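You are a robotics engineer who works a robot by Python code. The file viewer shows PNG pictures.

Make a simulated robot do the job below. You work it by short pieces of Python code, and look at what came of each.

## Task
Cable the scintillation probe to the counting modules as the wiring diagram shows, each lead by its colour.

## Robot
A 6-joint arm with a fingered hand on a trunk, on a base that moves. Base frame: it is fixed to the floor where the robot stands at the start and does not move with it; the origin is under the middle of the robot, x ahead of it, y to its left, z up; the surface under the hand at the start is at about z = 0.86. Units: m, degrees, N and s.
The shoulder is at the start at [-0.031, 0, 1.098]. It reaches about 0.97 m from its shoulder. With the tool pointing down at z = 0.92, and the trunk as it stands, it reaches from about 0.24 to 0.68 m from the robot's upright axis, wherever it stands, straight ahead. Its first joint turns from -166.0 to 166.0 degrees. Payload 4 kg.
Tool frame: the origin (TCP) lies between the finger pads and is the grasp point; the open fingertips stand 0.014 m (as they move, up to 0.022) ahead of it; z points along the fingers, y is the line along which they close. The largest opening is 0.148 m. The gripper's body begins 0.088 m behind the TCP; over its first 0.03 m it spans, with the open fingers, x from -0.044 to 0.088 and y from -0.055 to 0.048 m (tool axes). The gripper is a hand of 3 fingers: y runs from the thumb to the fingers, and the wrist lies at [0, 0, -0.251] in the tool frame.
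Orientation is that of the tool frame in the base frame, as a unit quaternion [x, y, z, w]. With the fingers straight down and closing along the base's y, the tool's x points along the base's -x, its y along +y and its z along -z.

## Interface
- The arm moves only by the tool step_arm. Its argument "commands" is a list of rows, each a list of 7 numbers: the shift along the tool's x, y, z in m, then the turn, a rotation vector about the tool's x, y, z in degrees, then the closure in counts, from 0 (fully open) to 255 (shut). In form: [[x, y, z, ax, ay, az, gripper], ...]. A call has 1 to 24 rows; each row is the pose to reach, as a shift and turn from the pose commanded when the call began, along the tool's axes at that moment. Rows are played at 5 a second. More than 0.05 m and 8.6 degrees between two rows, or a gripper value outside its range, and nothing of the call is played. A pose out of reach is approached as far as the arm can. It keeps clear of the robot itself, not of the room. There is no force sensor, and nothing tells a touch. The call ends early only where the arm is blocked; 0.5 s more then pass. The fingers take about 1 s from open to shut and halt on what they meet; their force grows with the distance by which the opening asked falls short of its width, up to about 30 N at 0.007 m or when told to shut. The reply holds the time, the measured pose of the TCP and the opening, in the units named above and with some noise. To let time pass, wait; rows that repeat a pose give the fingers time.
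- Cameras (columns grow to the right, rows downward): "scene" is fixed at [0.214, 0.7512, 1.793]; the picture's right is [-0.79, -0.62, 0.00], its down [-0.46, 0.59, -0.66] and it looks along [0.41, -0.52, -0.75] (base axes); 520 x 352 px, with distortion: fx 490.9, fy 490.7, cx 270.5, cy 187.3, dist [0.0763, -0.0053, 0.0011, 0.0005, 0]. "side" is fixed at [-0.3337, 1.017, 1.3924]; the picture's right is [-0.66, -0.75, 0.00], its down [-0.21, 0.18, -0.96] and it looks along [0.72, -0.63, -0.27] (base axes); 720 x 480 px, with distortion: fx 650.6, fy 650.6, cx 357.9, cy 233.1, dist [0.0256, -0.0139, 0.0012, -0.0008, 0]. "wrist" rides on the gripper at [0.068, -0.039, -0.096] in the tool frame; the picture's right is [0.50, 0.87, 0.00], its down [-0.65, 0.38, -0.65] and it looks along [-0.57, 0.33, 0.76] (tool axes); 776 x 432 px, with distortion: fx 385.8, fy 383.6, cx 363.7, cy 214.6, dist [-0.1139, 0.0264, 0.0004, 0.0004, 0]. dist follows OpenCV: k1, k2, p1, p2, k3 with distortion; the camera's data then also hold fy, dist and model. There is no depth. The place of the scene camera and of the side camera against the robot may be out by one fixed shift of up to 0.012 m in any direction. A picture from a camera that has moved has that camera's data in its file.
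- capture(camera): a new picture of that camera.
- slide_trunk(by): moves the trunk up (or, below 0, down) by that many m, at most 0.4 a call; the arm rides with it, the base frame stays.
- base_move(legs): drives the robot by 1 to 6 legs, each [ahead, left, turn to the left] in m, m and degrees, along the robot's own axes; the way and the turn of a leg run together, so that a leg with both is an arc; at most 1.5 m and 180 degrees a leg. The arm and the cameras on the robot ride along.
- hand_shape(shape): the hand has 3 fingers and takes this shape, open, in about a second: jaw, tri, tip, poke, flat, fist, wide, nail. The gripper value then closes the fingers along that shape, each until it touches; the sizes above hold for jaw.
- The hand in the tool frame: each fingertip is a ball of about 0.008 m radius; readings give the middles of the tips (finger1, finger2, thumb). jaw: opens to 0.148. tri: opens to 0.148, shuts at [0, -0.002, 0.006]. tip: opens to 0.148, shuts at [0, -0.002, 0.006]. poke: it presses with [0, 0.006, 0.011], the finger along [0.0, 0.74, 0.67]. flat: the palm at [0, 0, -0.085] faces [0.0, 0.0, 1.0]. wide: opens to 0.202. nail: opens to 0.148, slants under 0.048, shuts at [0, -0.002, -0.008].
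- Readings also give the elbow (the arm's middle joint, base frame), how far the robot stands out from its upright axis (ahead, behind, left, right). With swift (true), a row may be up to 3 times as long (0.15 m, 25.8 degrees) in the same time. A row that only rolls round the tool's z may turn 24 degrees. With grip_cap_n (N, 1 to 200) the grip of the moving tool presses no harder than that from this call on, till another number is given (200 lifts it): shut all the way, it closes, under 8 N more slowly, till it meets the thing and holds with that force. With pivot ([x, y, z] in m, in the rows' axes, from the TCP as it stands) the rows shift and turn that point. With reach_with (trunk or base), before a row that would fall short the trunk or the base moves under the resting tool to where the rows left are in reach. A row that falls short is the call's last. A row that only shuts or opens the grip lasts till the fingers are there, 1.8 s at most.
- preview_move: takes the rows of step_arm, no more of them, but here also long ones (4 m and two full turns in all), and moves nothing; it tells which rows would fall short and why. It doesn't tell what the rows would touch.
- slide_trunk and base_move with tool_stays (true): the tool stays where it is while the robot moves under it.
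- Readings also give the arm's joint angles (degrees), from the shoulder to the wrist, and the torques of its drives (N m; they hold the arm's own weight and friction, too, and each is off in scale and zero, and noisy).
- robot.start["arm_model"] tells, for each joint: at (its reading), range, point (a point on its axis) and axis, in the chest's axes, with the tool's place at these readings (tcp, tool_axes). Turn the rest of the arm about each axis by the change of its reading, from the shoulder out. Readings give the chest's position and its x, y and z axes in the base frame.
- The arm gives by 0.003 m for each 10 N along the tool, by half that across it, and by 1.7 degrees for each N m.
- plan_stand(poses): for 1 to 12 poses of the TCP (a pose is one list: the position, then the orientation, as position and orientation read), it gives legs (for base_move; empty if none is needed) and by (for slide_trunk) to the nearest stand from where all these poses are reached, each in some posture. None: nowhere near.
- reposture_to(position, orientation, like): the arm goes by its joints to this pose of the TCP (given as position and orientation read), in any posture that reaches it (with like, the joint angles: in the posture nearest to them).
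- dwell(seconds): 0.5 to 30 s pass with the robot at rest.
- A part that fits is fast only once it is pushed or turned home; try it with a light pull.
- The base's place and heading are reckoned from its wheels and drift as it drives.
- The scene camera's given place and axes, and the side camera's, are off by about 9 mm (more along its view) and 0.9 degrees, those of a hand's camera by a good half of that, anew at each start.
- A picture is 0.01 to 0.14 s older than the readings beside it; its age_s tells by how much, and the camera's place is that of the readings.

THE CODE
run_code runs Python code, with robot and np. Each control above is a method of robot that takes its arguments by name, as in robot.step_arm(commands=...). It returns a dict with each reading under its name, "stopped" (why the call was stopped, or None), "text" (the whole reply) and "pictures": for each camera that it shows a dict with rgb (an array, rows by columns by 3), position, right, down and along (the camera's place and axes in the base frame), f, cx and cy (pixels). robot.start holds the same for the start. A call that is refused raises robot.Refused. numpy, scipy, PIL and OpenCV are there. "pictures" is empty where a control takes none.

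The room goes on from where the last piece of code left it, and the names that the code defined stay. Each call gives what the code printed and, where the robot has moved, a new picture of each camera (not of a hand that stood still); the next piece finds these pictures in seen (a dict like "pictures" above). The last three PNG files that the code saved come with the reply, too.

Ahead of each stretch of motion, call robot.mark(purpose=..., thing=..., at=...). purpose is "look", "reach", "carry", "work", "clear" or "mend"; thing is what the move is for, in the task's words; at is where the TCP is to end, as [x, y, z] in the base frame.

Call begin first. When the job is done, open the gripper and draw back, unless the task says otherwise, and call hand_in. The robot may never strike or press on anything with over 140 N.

Request:
begin()

```text
The code runs in /workdir/runs/start0.
clock: 0.0
position: [0.4094, 0.104, 1.2205]
orientation: [0.0, 1.0, 0.0, 0.0]
grip_width: 0.1478
shape: jaw
fingertips: [[0.0717, 0.0414, 0.0058], [-0.0706, 0.0414, 0.0068], [0.0002, -0.0823, 0.0061]]
joint angles: [-15.3, 1.7, 0.0, 84.1, -2.3, 85.6, -74.7]
joint torques: [-1.73, -14.65, 0.95, -6.26, 0.09, 0.03, -0.08]
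elbow: [0.0747, 0.0124, 1.4599]
trunk travel left (down, up): [-0.25, 0.067]
robot x, y, heading: [0.0011, -0.0023, -0.2]
stands out: [0.492, 0.293, 0.354, 0.26]
chest position: [-0.0612, 0.0009, 1.1033]
chest axes: [[0.988, 0.0, -0.1541], [0.0, 1.0, 0.0], [0.1541, 0.0, 0.988]]
at 0 s; pictures: scene, wrist, side
```

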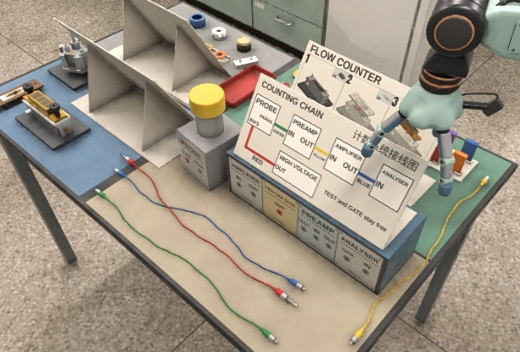

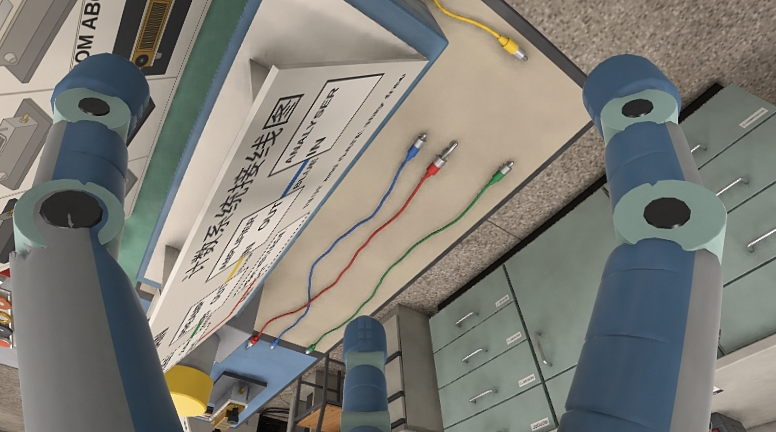

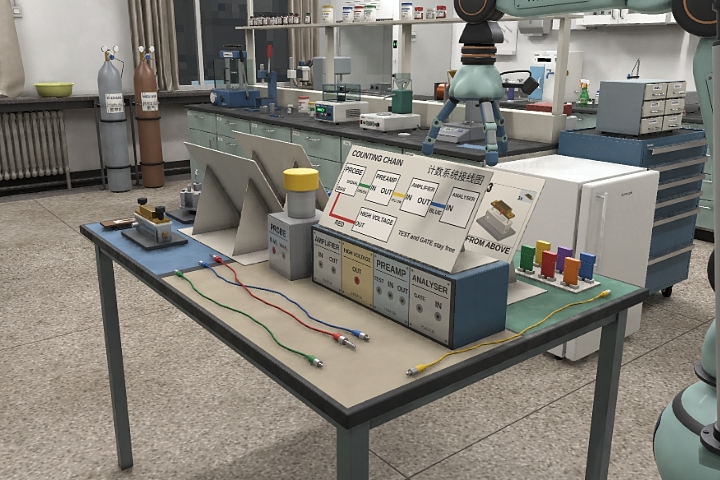

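```python
import cv2, json
from PIL import Image
S=robot.start
print(S.keys())
print(S['arm_model'])
for k,v in S['pictures'].items():
    print(k,{a:(b if a!='rgb' else b.shape) for a,b in v.items()})
def crop(p,x0,y0,x1,y1,s,name):
    im=p['rgb'] if isinstance(p,dict) else p
    c=cv2.resize(np.ascontiguousarray(im[y0:y1,x0:x1]),None,fx=s,fy=s,interpolation=cv2.INTER_CUBIC)
    Image.fromarray(c).save(name)
P0=S['pictures']
crop(P0['side'],250,130,530,360,5,'a.png')
crop(P0['scene'],160,60,440,300,5,'b.png')
crop(P0['wrist'],130,0,600,432,2.5,'c.png')
```

```text
dict_keys(['stopped', 'text', 'clock', 'position', 'orientation', 'grip_width', 'shape', 'fingertips', 'joint angles', 'joint torques', 'elbow', 'trunk travel left (down, up)', 'robot x, y, heading', 'stands out', 'chest position', 'chest axes', 'pictures', 'arm_model'])
{'at': [-15.3, 1.74, 0.0, 84.06, -2.34, 85.62, -74.71], 'range': [[-164.0, 164.0], [-84.0, 118.0], [0.0, 0.0], [2.0, 147.0], [-164.0, 164.0], [-115.0, 115.0], [-172.0, 172.0]], 'point': [[0.03, 0.0, -0.1675], [0.03, 0.0, 0.0], [0.0333, 0.0009, 0.1123], [0.0776, 0.013, 0.3731], [0.1813, 0.0414, 0.4191], [0.4074, 0.1032, 0.4363], [0.4182, 0.1032, 0.3672]], 'axis': [[0.0, 0.0, -1.0], [-0.2638, 0.9646, 0.0], [0.0, 0.0, 0.0], [-0.2638, 0.9646, 0.0], [0.962, 0.2631, 0.0733], [-0.2607, 0.9646, -0.0408], [0.1546, 0.0, -0.988]], 'slides': [False, False, False, False, False, False, False], 'tcp': [0.4461, 0.1032, 0.1887], 'tool_axes': [[-0.988, -0.0002, -0.1546], [-0.0002, 1.0, 0.0], [0.1546, 0.0, -0.988]]}
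scene {'position': array([0.214 , 0.7512, 1.793 ]), 'right': array([-0.7854, -0.619 ,  0.    ]), 'down': array([-0.4633,  0.5879, -0.6631]), 'along': array([ 0.4104, -0.5208, -0.7486]), 'f': 490.9, 'cx': 270.5, 'cy': 187.3, 'fy': 490.7, 'dist': array([ 0.0763, -0.0053,  0.0011,  0.0005,  0.    ]), 'model': 'radial', 'age_s': 0.083, 'rgb': (352, 520, 3)}
wrist {'position': array([0.3418, 0.0653, 1.3162]), 'right': array([-5.005e-01,  8.658e-01, -6.000e-04]), 'down': array([0.6558, 0.3795, 0.6527]), 'along': array([ 0.5652,  0.3261, -0.7577]), 'f': 385.8, 'cx': 363.7, 'cy': 214.6, 'fy': 383.6, 'dist': array([-0.1139,  0.0264,  0.0004,  0.0004,  0.    ]), 'model': 'radial', 'age_s': 0.023, 'rgb': (432, 776, 3)}
side {'position': array([-0.3337,  1.017 ,  1.3924]), 'right': array([-0.6578, -0.7532,  0.    ]), 'down': array([-0.2061,  0.18  , -0.9618]), 'along': array([ 0.7244, -0.6327, -0.2737]), 'f': 650.6, 'cx': 357.9, 'cy': 233.1, 'fy': 650.6, 'dist': array([ 0.0256, -0.0139,  0.0012, -0.0008,  0.    ]), 'model': 'radial', 'age_s': 0.083, 'rgb': (480, 720, 3)}
at 0 s; pictures: a.png, b.png, c.png
```

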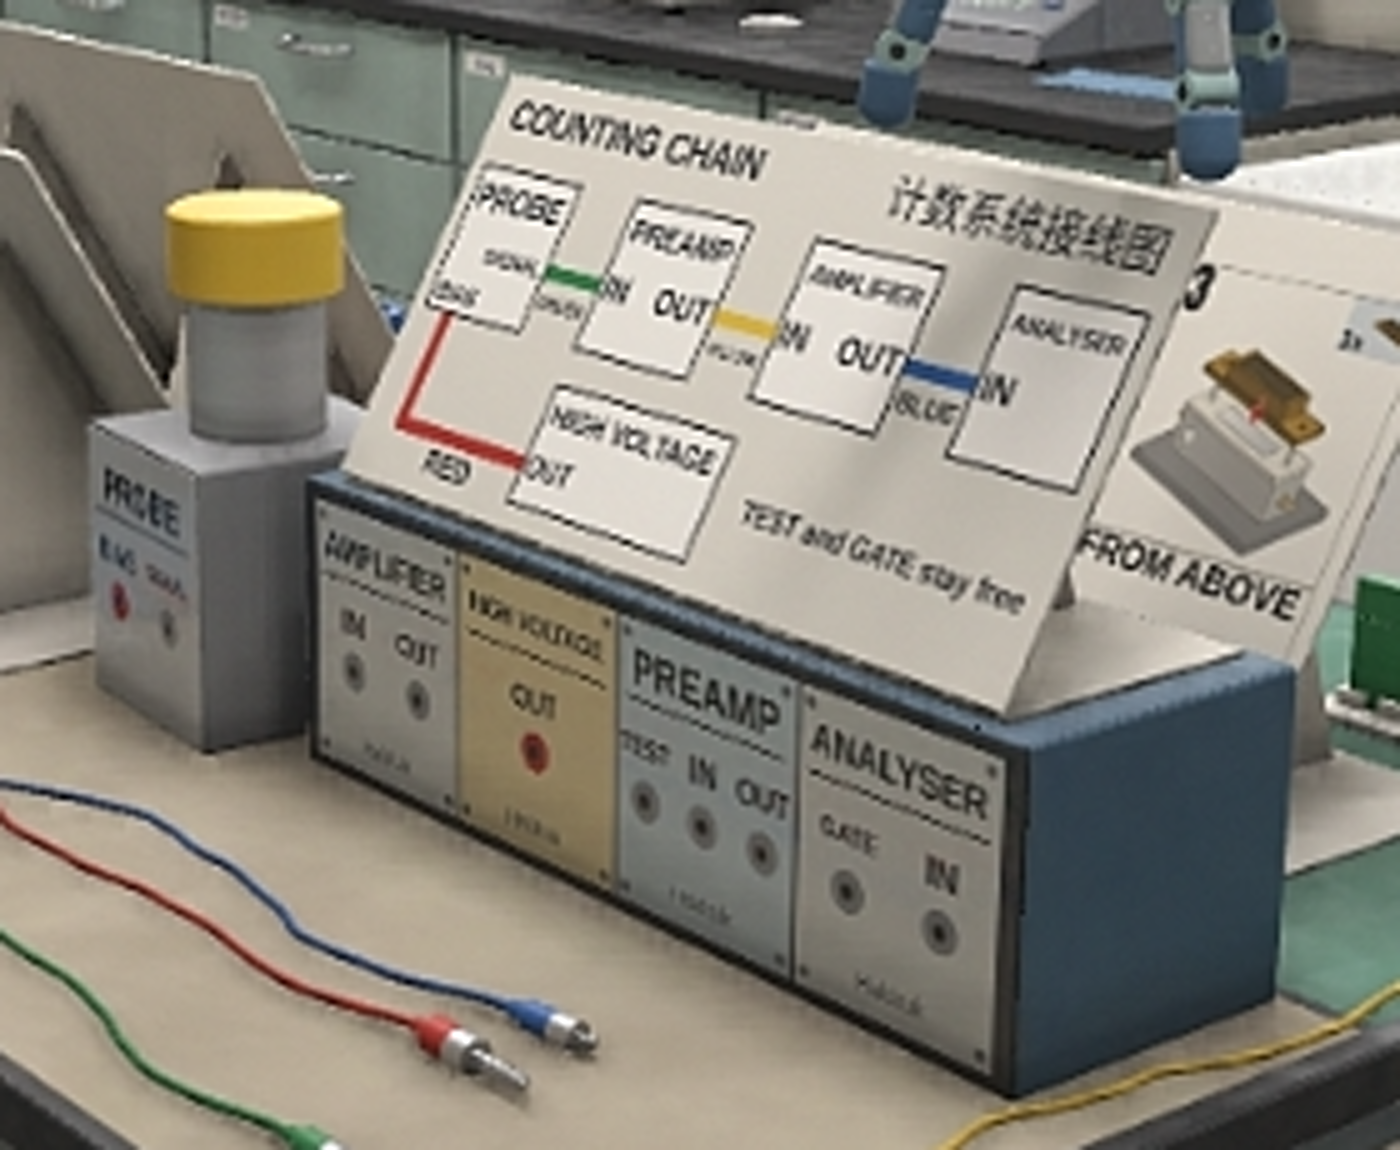

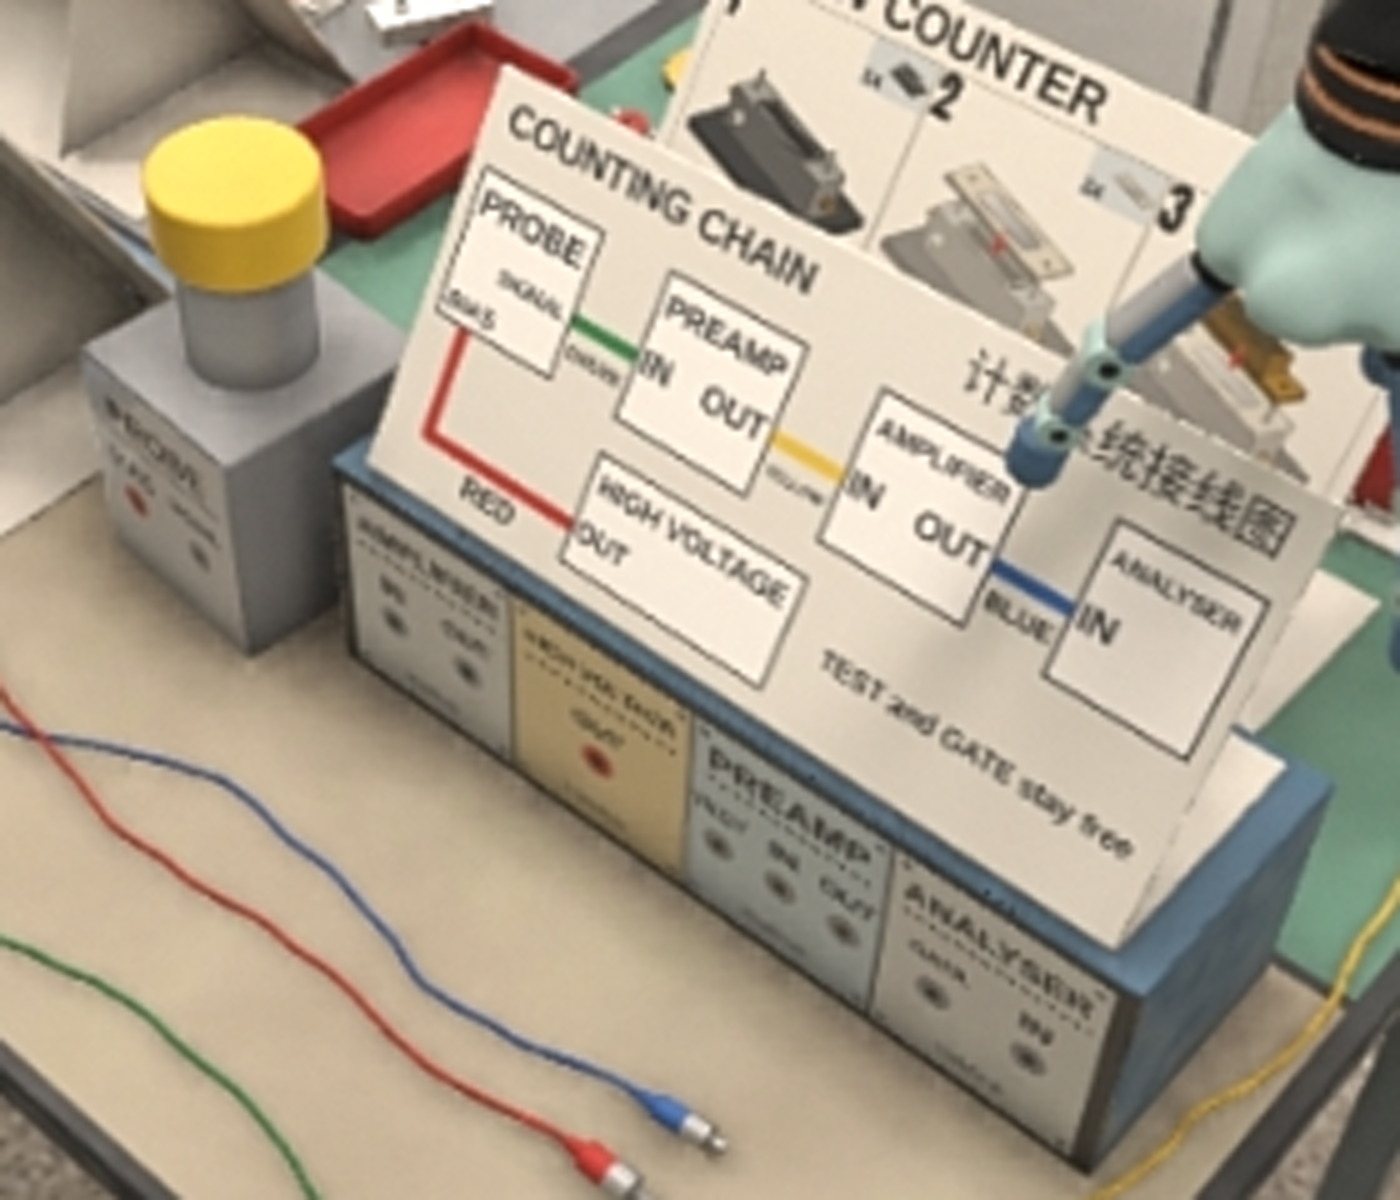

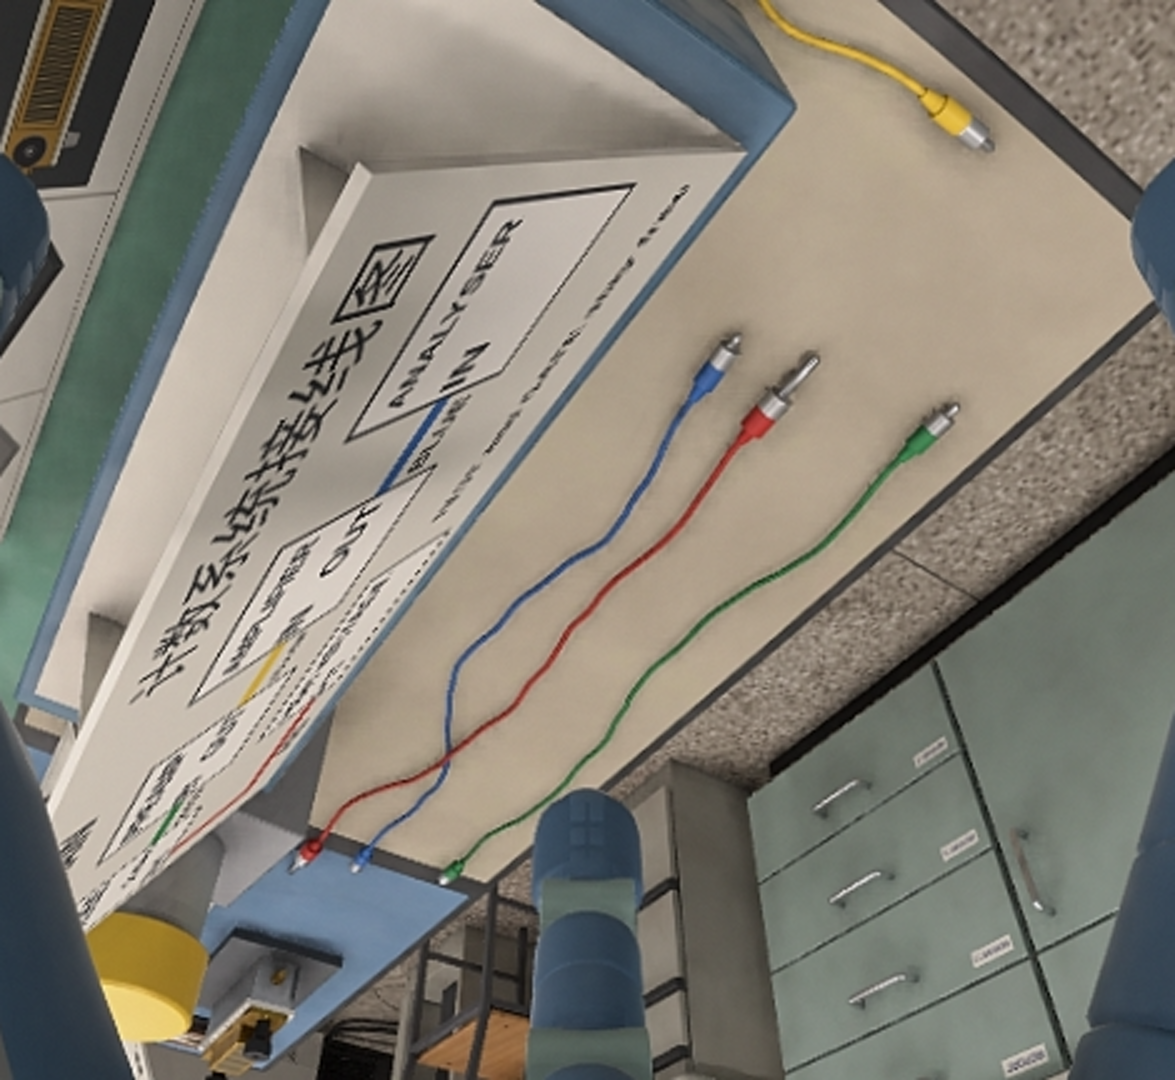

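```python
from scipy.spatial.transform import Rotation as Rot
from scipy.optimize import least_squares
np.set_printoptions(precision=4,suppress=True,linewidth=160)
def cap(cam,n=1):
    ims=[]
    for i in range(n):
        r=robot.capture(camera=cam); p=r['pictures'][cam]; ims.append(p['rgb'].astype(np.float32))
    p=dict(p); p['rgb']=np.clip(np.mean(ims,0)+0.5,0,255).astype(np.uint8); p['r']={k:v for k,v in r.items() if k!='pictures'}
    return p
def Kof(p): return np.array([[p['f'],0,p['cx']],[0,p['fy'],p['cy']],[0,0,1]])
def Rof(p):
    R=np.array([p['right'],p['down'],p['along']]); u,s,vt=np.linalg.svd(R); return u@vt
def proj(p,X):
    X=np.atleast_2d(np.array(X,float)); Xc=(X-p['position'])@Rof(p).T
    x=Xc[:,0]/Xc[:,2]; y=Xc[:,1]/Xc[:,2]; k1,k2,p1,p2,k3=p['dist']; r2=x*x+y*y
    d=1+k1*r2+k2*r2*r2+k3*r2**3
    xd=x*d+2*p1*x*y+p2*(r2+2*x*x); yd=y*d+p1*(r2+2*y*y)+2*p2*x*y
    return np.stack([p['f']*xd+p['cx'],p['fy']*yd+p['cy']],1)
def ray(p,uv):
    n=cv2.undistortPointsIter(np.array([[uv]],float),Kof(p),np.array(p['dist'],float),None,None,(3,100,1e-10))[0,0]
    d=Rof(p).T@np.array([n[0],n[1],1]); return d/np.linalg.norm(d)
def onz(p,uv,z):
    d=ray(p,uv); return p['position']+d*(z-p['position'][2])/d[2]
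def onplane(p,uv,X0,n):
    d=ray(p,uv); return p['position']+d*np.dot(np.array(X0)-p['position'],n)/np.dot(d,n)
def tri(obs):
    A=np.zeros((3,3));b=np.zeros(3)
    for p,uv in obs:
        d=ray(p,uv);M=np.eye(3)-np.outer(d,d);A+=M;b+=M@p['position']
    X=np.linalg.solve(A,b); return X,[np.round(proj(p,X)[0]-uv,1) for p,uv in obs]
def gcrop(p,x0,y0,x1,y1,s,name=None,step=10,pts=None):
    im=p['rgb'] if isinstance(p,dict) else p
    x0=max(0,int(x0));y0=max(0,int(y0));x1=min(int(x1),im.shape[1]);y1=min(int(y1),im.shape[0])
    c=cv2.resize(np.ascontiguousarray(im[y0:y1,x0:x1]),None,fx=s,fy=s,interpolation=cv2.INTER_CUBIC)
    if step:
        for x in range((x0//step+1)*step,x1,step):
            X=int((x-x0+.5)*s); cv2.line(c,(X,0),(X,8),(255,0,255),1); cv2.putText(c,str(x),(X-12,20),0,0.4,(255,0,255),1)
        for y in range((y0//step+1)*step,y1,step):
            Y=int((y-y0+.5)*s); cv2.line(c,(0,Y),(8,Y),(255,0,255),1); cv2.putText(c,str(y),(10,Y+4),0,0.4,(255,0,255),1)
    if pts is not None:
        for u,v in pts:
            if abs(u)<5000 and abs(v)<5000: cv2.drawMarker(c,(int((u-x0+.5)*s),int((v-y0+.5)*s)),(0,255,255),cv2.MARKER_CROSS,9,1)
    if name: Image.fromarray(c).save(name)
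    return c
A0={c:cap(c,8) for c in ['scene','side','wrist']}
print(A0['wrist']['r'])
gcrop(A0['side'],160,220,480,400,5,'a.png')
gcrop(A0['scene'],80,130,400,352,5,'b.png')
gcrop(A0['wrist'],390,20,550,200,7,'c.png')
```

```text
{'stopped': None, 'text': 'taken', 'taken': ''}
at 0 s; pictures: a.png, b.png, c.png
```

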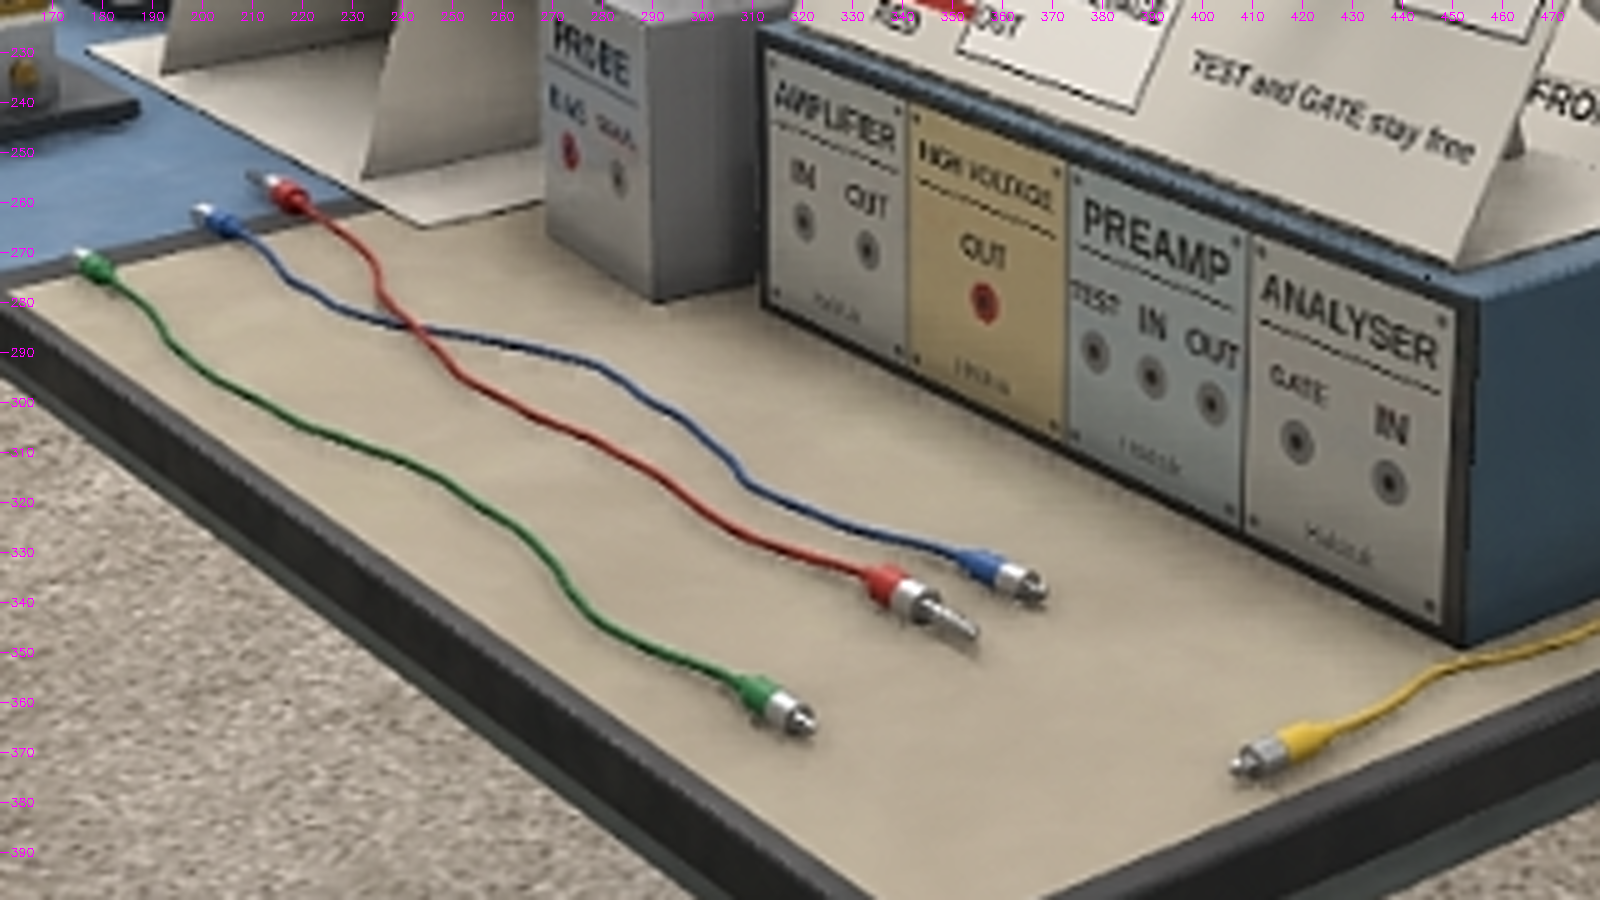

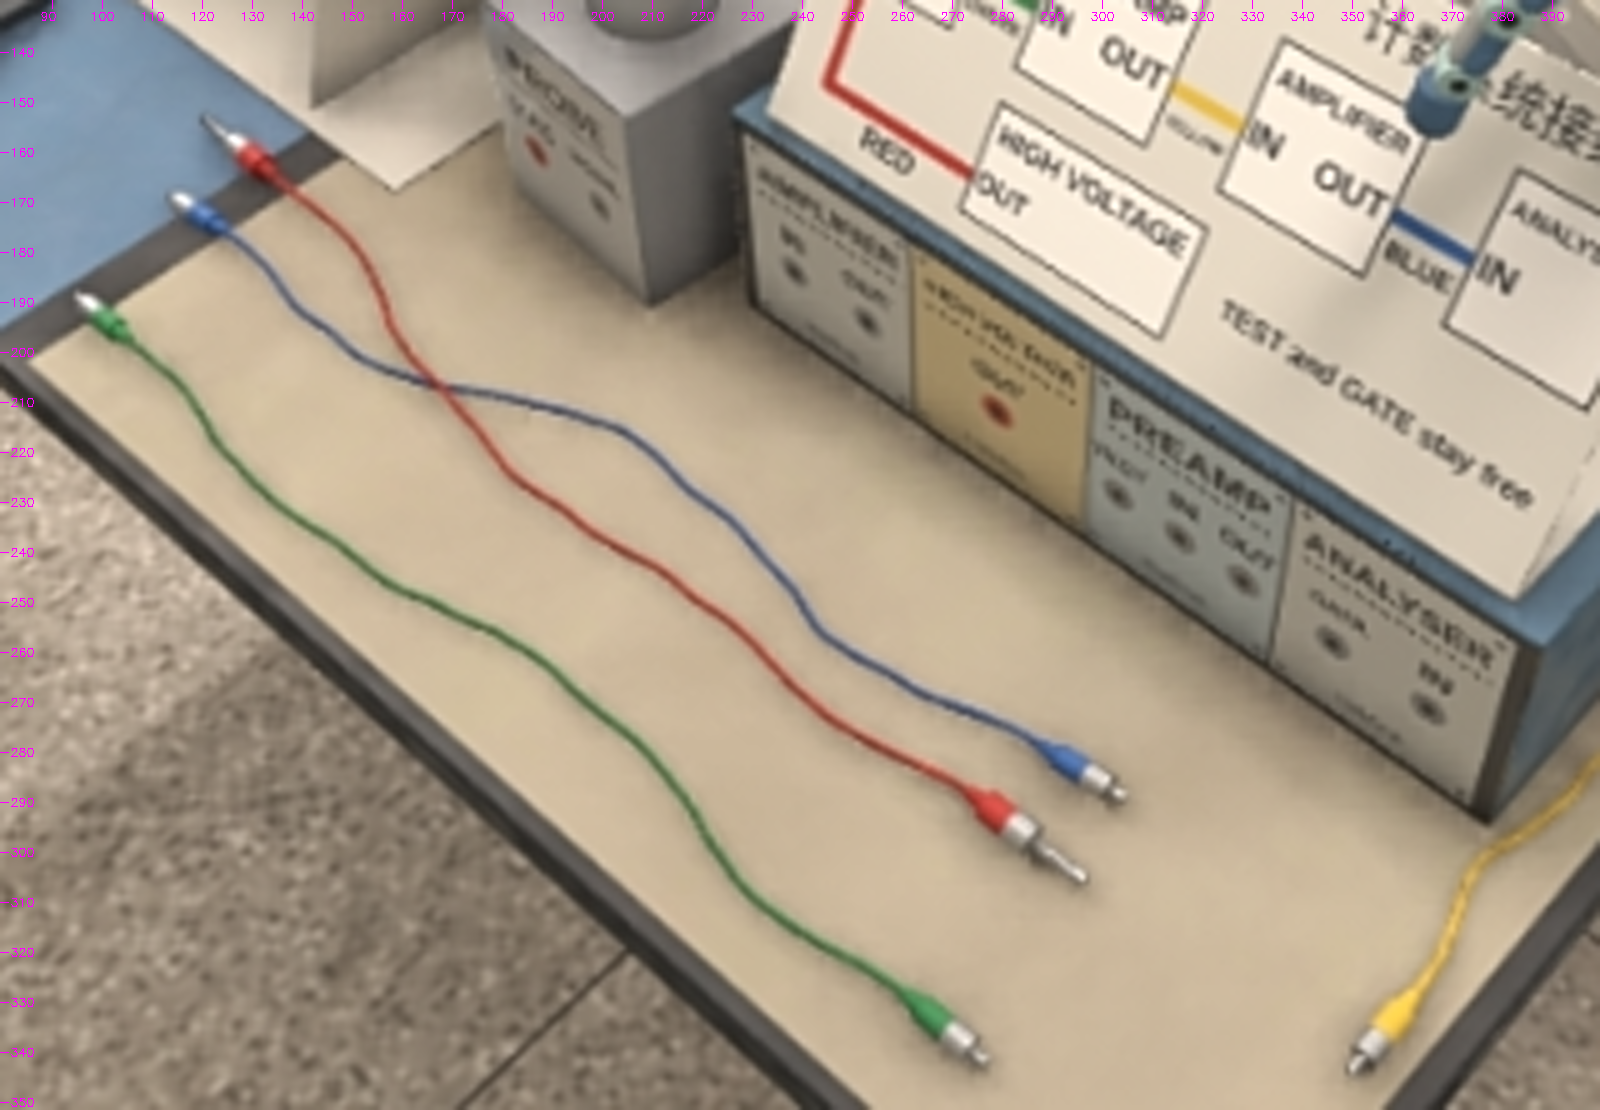

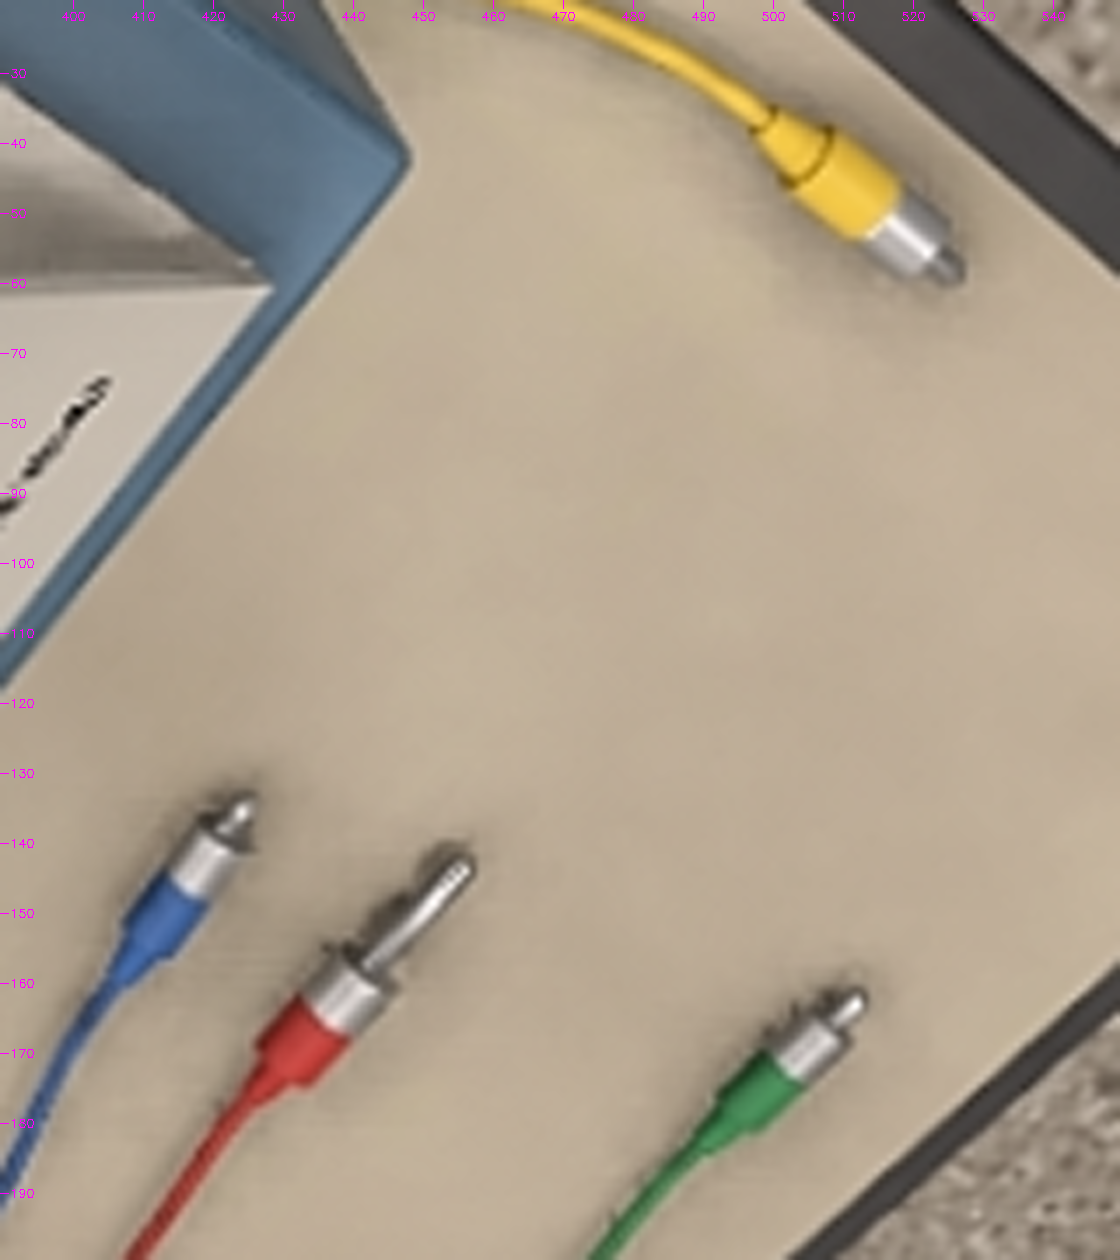

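```python
sd=lambda X,Y:(160+X/5-.5,220+Y/5-.5)
sc=lambda X,Y:(80+X/5-.5,130+Y/5-.5)
wr=lambda X,Y:(390+X/7-.5,20+Y/7-.5)
F={'bias':(sd(570,152),sc(538,152)),'sig':(sd(618,178),sc(600,206)),'ampin':(sd(804,222),sc(794,271)),'ampout':(sd(868,250),sc(866,321)),
'hv':(sd(985,302),sc(997,410)),'test':(sd(1095,352),sc(1118,493)),'prein':(sd(1152,377),sc(1180,537)),'preout':(sd(1211,403),sc(1243,580)),'gate':(sd(1297,441),sc(1332,642)),'anin':(sd(1389,483),sc(1428,708)),
'rackBR':(sd(1463,646),sc(1490,824)),'rackTR':(sd(1477,298),sc(1541,645),wr(412,158)),'rackBL':(sd(762,308),sc(750,306)),'rackTL':(sd(758,34),sc(735,115)),'probeBR':(sd(655,303),sc(650,307)),
'btip':(sd(1043,595),sc(1126,797),wr(250,797)),'bmid':(sd(1001,573),sc(1084,770),wr(185,885)),
'rtip':(sd(977,632),sc(1086,881),wr(470,860)),'rmid':(sd(899,591),sc(1008,820),wr(325,1017)),
'gtip':(sd(814,725),sc(988,1061),wr(863,992)),'gmid':(sd(772,702),sc(947,1030),wr(790,1067)),
'ytip':(sd(1230,768),sc(1352,1072),wr(962,275)),'ymid':(sd(1282,747),sc(1384,1034),wr(880,212)),
'r2tip':(sd(248,175),sc(202,118)),'r2mid':(sd(279,188),sc(243,150)),'b2mid':(sd(212,217),sc(192,208)),'g2mid':(sd(90,260),sc(98,311))}
cams=[A0['side'],A0['scene'],A0['wrist']]
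for k,v in F.items():
    print(k,*tri(list(zip(cams,v))))
gcrop(A0['side'],470,240,680,370,7,'a.png')
gcrop(A0['scene'],400,130,520,300,7,'b.png')
gcrop(A0['wrist'],220,290,360,380,9,'c.png')
```

```text
bias [0.8993 0.2075 0.9351] [array([-1.3,  0.2]), array([ 1.2, -0.4])]
sig [0.8494 0.2153 0.9359] [array([-1.5,  0.3]), array([ 1.4, -0.5])]
ampin [0.7501 0.1866 0.933 ] [array([-2. ,  0.5]), array([ 1.8, -0.7])]
ampout [0.7037 0.1886 0.9323] [array([-2.4,  0.6]), array([ 2.1, -0.8])]
hv [0.6244 0.1914 0.9307] [array([-2.7,  0.7]), array([ 2.4, -0.9])]
test [0.555  0.1942 0.9292] [array([-2.9,  0.8]), array([ 2.5, -0.9])]
prein [0.52   0.1967 0.9294] [array([-3.1,  0.9]), array([ 2.7, -1. ])]
preout [0.4863 0.1982 0.929 ] [array([-3.2,  0.9]), array([ 2.8, -1. ])]
gate [0.4399 0.2002 0.9282] [array([-3.5,  1.1]), array([ 3.1, -1.1])]
anin [0.3925 0.2023 0.9272] [array([-3.7,  1.2]), array([ 3.2, -1.1])]
rackBR [0.3541 0.2036 0.8778] [array([-3.8,  1.2]), array([ 3.2, -1.1])]
rackTR [0.3757 0.1773 0.9881] [array([-3.6,  5.6]), array([-0.7, -9.2]), array([13.7, -9.6])]
rackBL [0.7831 0.1856 0.8835] [array([-1.9,  0.4]), array([ 1.7, -0.6])]
rackTL [0.7847 0.1828 1.0114] [array([-1.6,  0.4]), array([ 1.5, -0.6])]
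probeBR [0.8218 0.2166 0.883 ] [array([-1.7,  0.3]), array([ 1.5, -0.5])]
btip [0.5041 0.2667 0.8576] [array([-2.8,  4.2]), array([-1.1, -9.2]), array([ 9.2, -6.4])]
bmid [0.5262 0.2673 0.8587] [array([-2.3,  4.4]), array([-1. , -9.4]), array([ 9.2, -5.7])]
rtip [0.493  0.3104 0.8599] [array([-3.4,  4.5]), array([-0.8, -9.5]), array([ 9.1, -6. ])]
rmid [0.5368 0.3085 0.8602] [array([-2.2,  4.4]), array([-1.1, -9.4]), array([ 8.8, -5.2])]
gtip [0.4768 0.399  0.8593] [array([-3.7,  4.5]), array([-0.8, -9.5]), array([ 8.4, -5.2])]
gmid [0.4984 0.3992 0.8595] [array([-2.9,  4.6]), array([-1.1, -9.6]), array([ 8.4, -4.9])]
ytip [0.3604 0.3127 0.8578] [array([-3.7,  5.5]), array([-1., -9.]), array([ 9.6, -5.8])]
ymid [0.3587 0.2915 0.8593] [array([-4.5,  5.3]), array([-0.9, -9.1]), array([10. , -7.3])]
r2tip [1.0875 0.2727 0.8927] [array([-0.2,  0. ]), array([ 0.2, -0.1])]
r2mid [1.0502 0.2765 0.8957] [array([-0.4,  0. ]), array([ 0.4, -0.1])]
b2mid [1.0423 0.3174 0.8917] [array([-0.4,  0. ]), array([ 0.4, -0.1])]
g2mid [1.0244 0.3898 0.8911] [array([-0.5,  0. ]), array([ 0.5, -0.2])]
at 0 s; pictures: a.png, b.png, c.png
```

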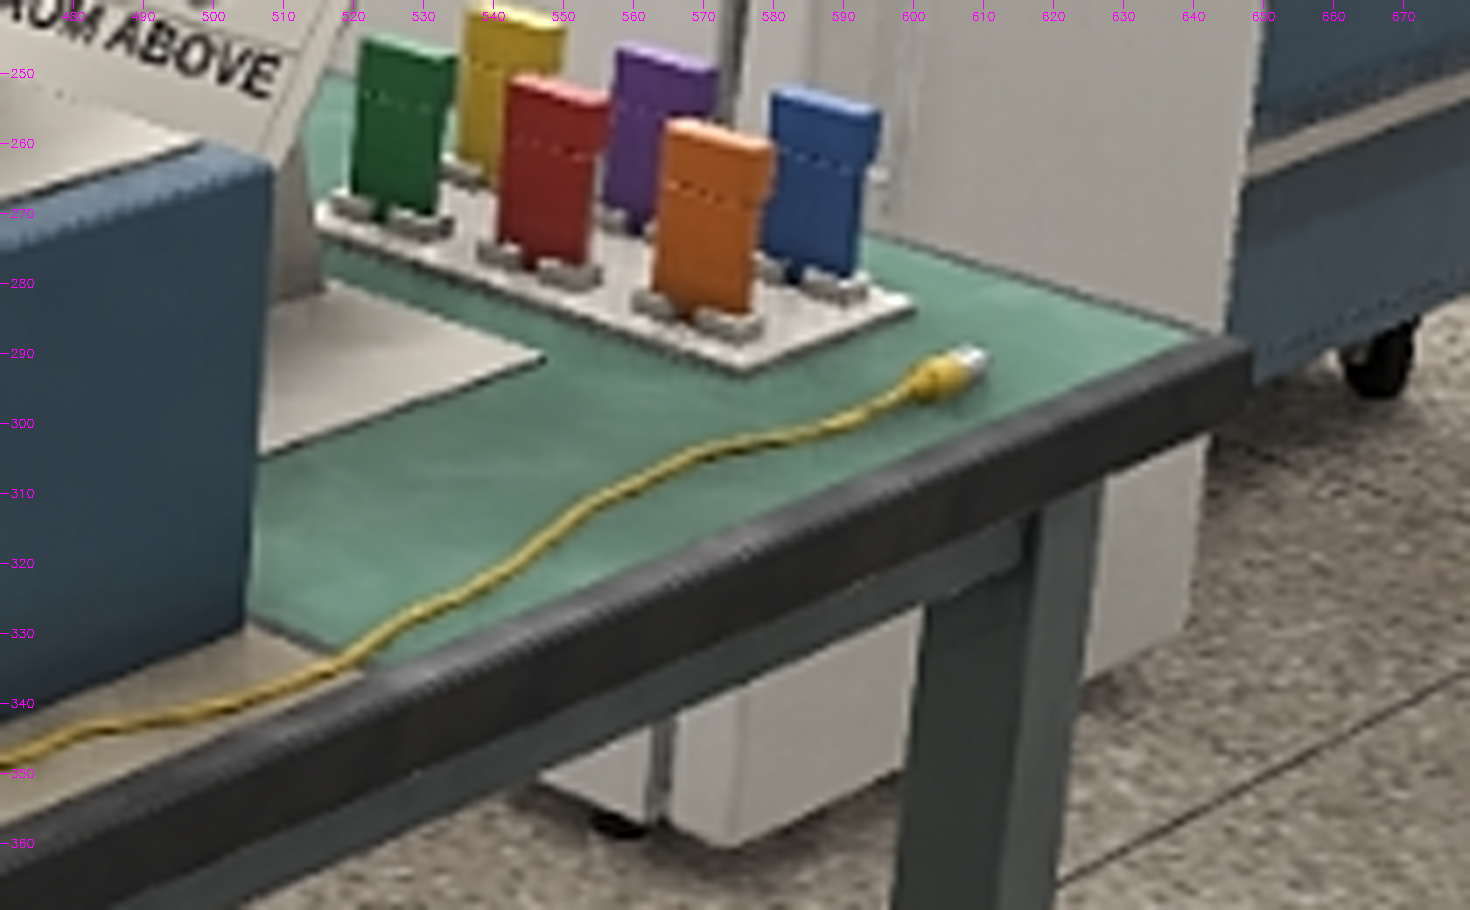

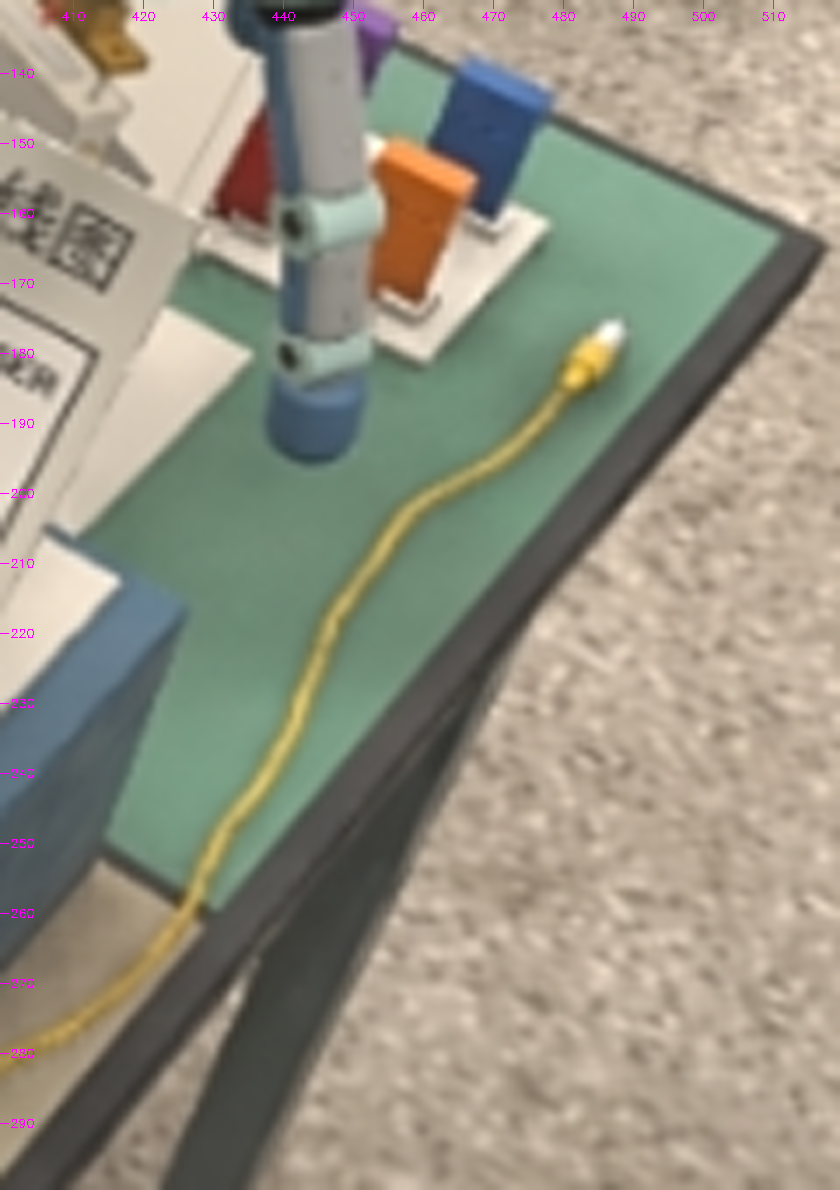

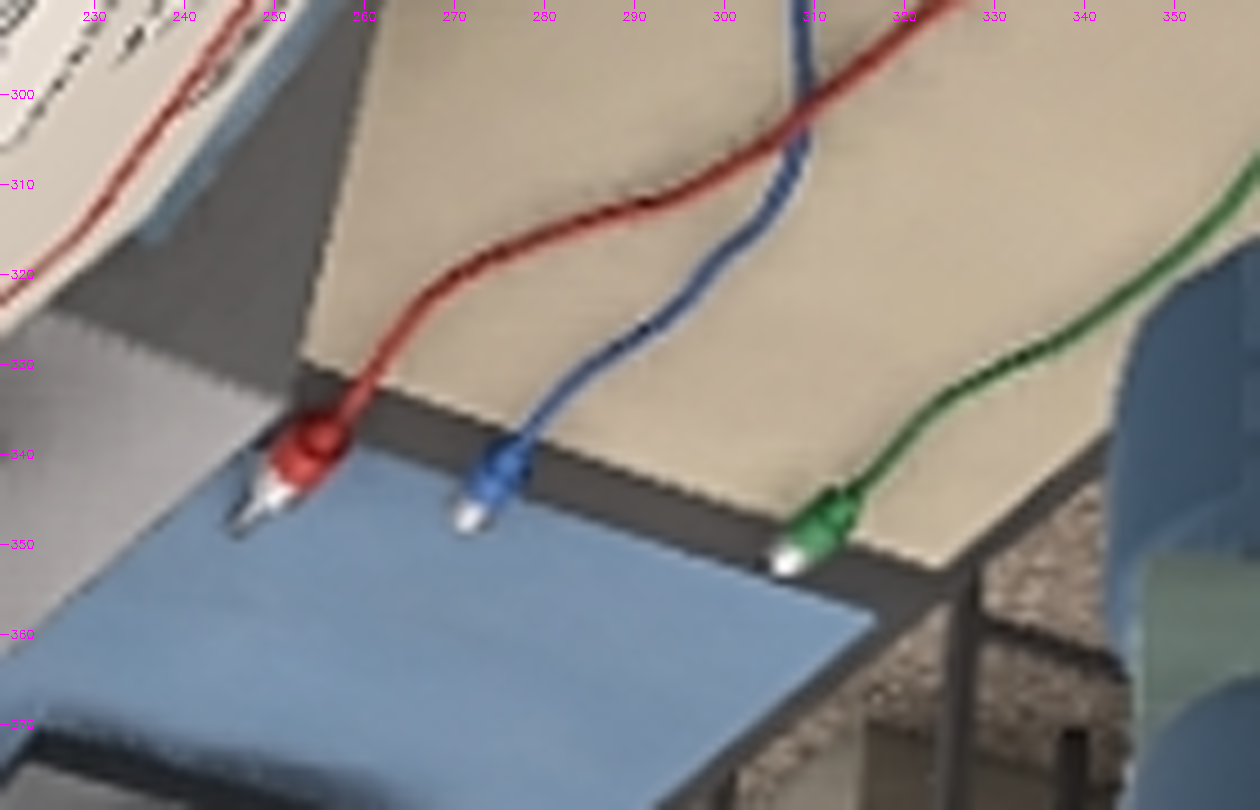

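```python
def Tof(r): 
    T=np.eye(4);T[:3,:3]=Rot.from_quat(r['orientation']).as_matrix();T[:3,3]=r['position'];return T
T0=Tof(S)
tips=np.array(S['fingertips'])@T0[:3,:3].T+T0[:3,3]
w=A0['wrist']
pp=proj(w,tips);print(pp)
a=gcrop(w,0,40,190,280,4,pts=pp,step=20);b=gcrop(w,560,40,750,280,4,pts=pp,step=20)
Image.fromarray(np.hstack([a,b])).save('a.png')
a=gcrop(w,320,300,410,432,7,pts=pp);b=gcrop(A0['side'],410,0,550,185,5,pts=proj(A0['side'],tips))
Image.fromarray(np.hstack([a,b[:a.shape[0]]])).save('b.png')
gcrop(A0['scene'],340,0,520,210,5,'c.png',pts=proj(A0['scene'],tips))
for uv in [(604,180),(720,85),(440,308),(398,305)]: print('floor',uv,onz(w,uv,0))
for uv in [(349,414),(80,227),(648,289)]: print('table',uv,onz(A0['side'],uv,0.86))
for uv in [(125,468),(590,478)]: print('leg',uv,onz(A0['side'],uv,0.0))
```

```text
[[620.4092  77.1391]
 [364.2441 327.6751]
 [108.3686  76.7733]]
floor (604, 180) [0.6265 1.4367 0.    ]
floor (720, 85) [0.0893 1.4687 0.    ]
floor (440, 308) [1.7228 1.3715 0.    ]
floor (398, 305) [1.8178 1.1432 0.    ]
table (349, 414) [0.3326 0.4529 0.86  ]
table (80, 227) [1.6911 0.3842 0.86  ]
table (648, 289) [ 0.2868 -0.4076  0.86  ]
leg (125, 468) [1.658  0.3399 0.    ]
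leg (590, 478) [ 0.5767 -0.8139  0.    ]
at 0 s; pictures: a.png, b.png, c.png
```

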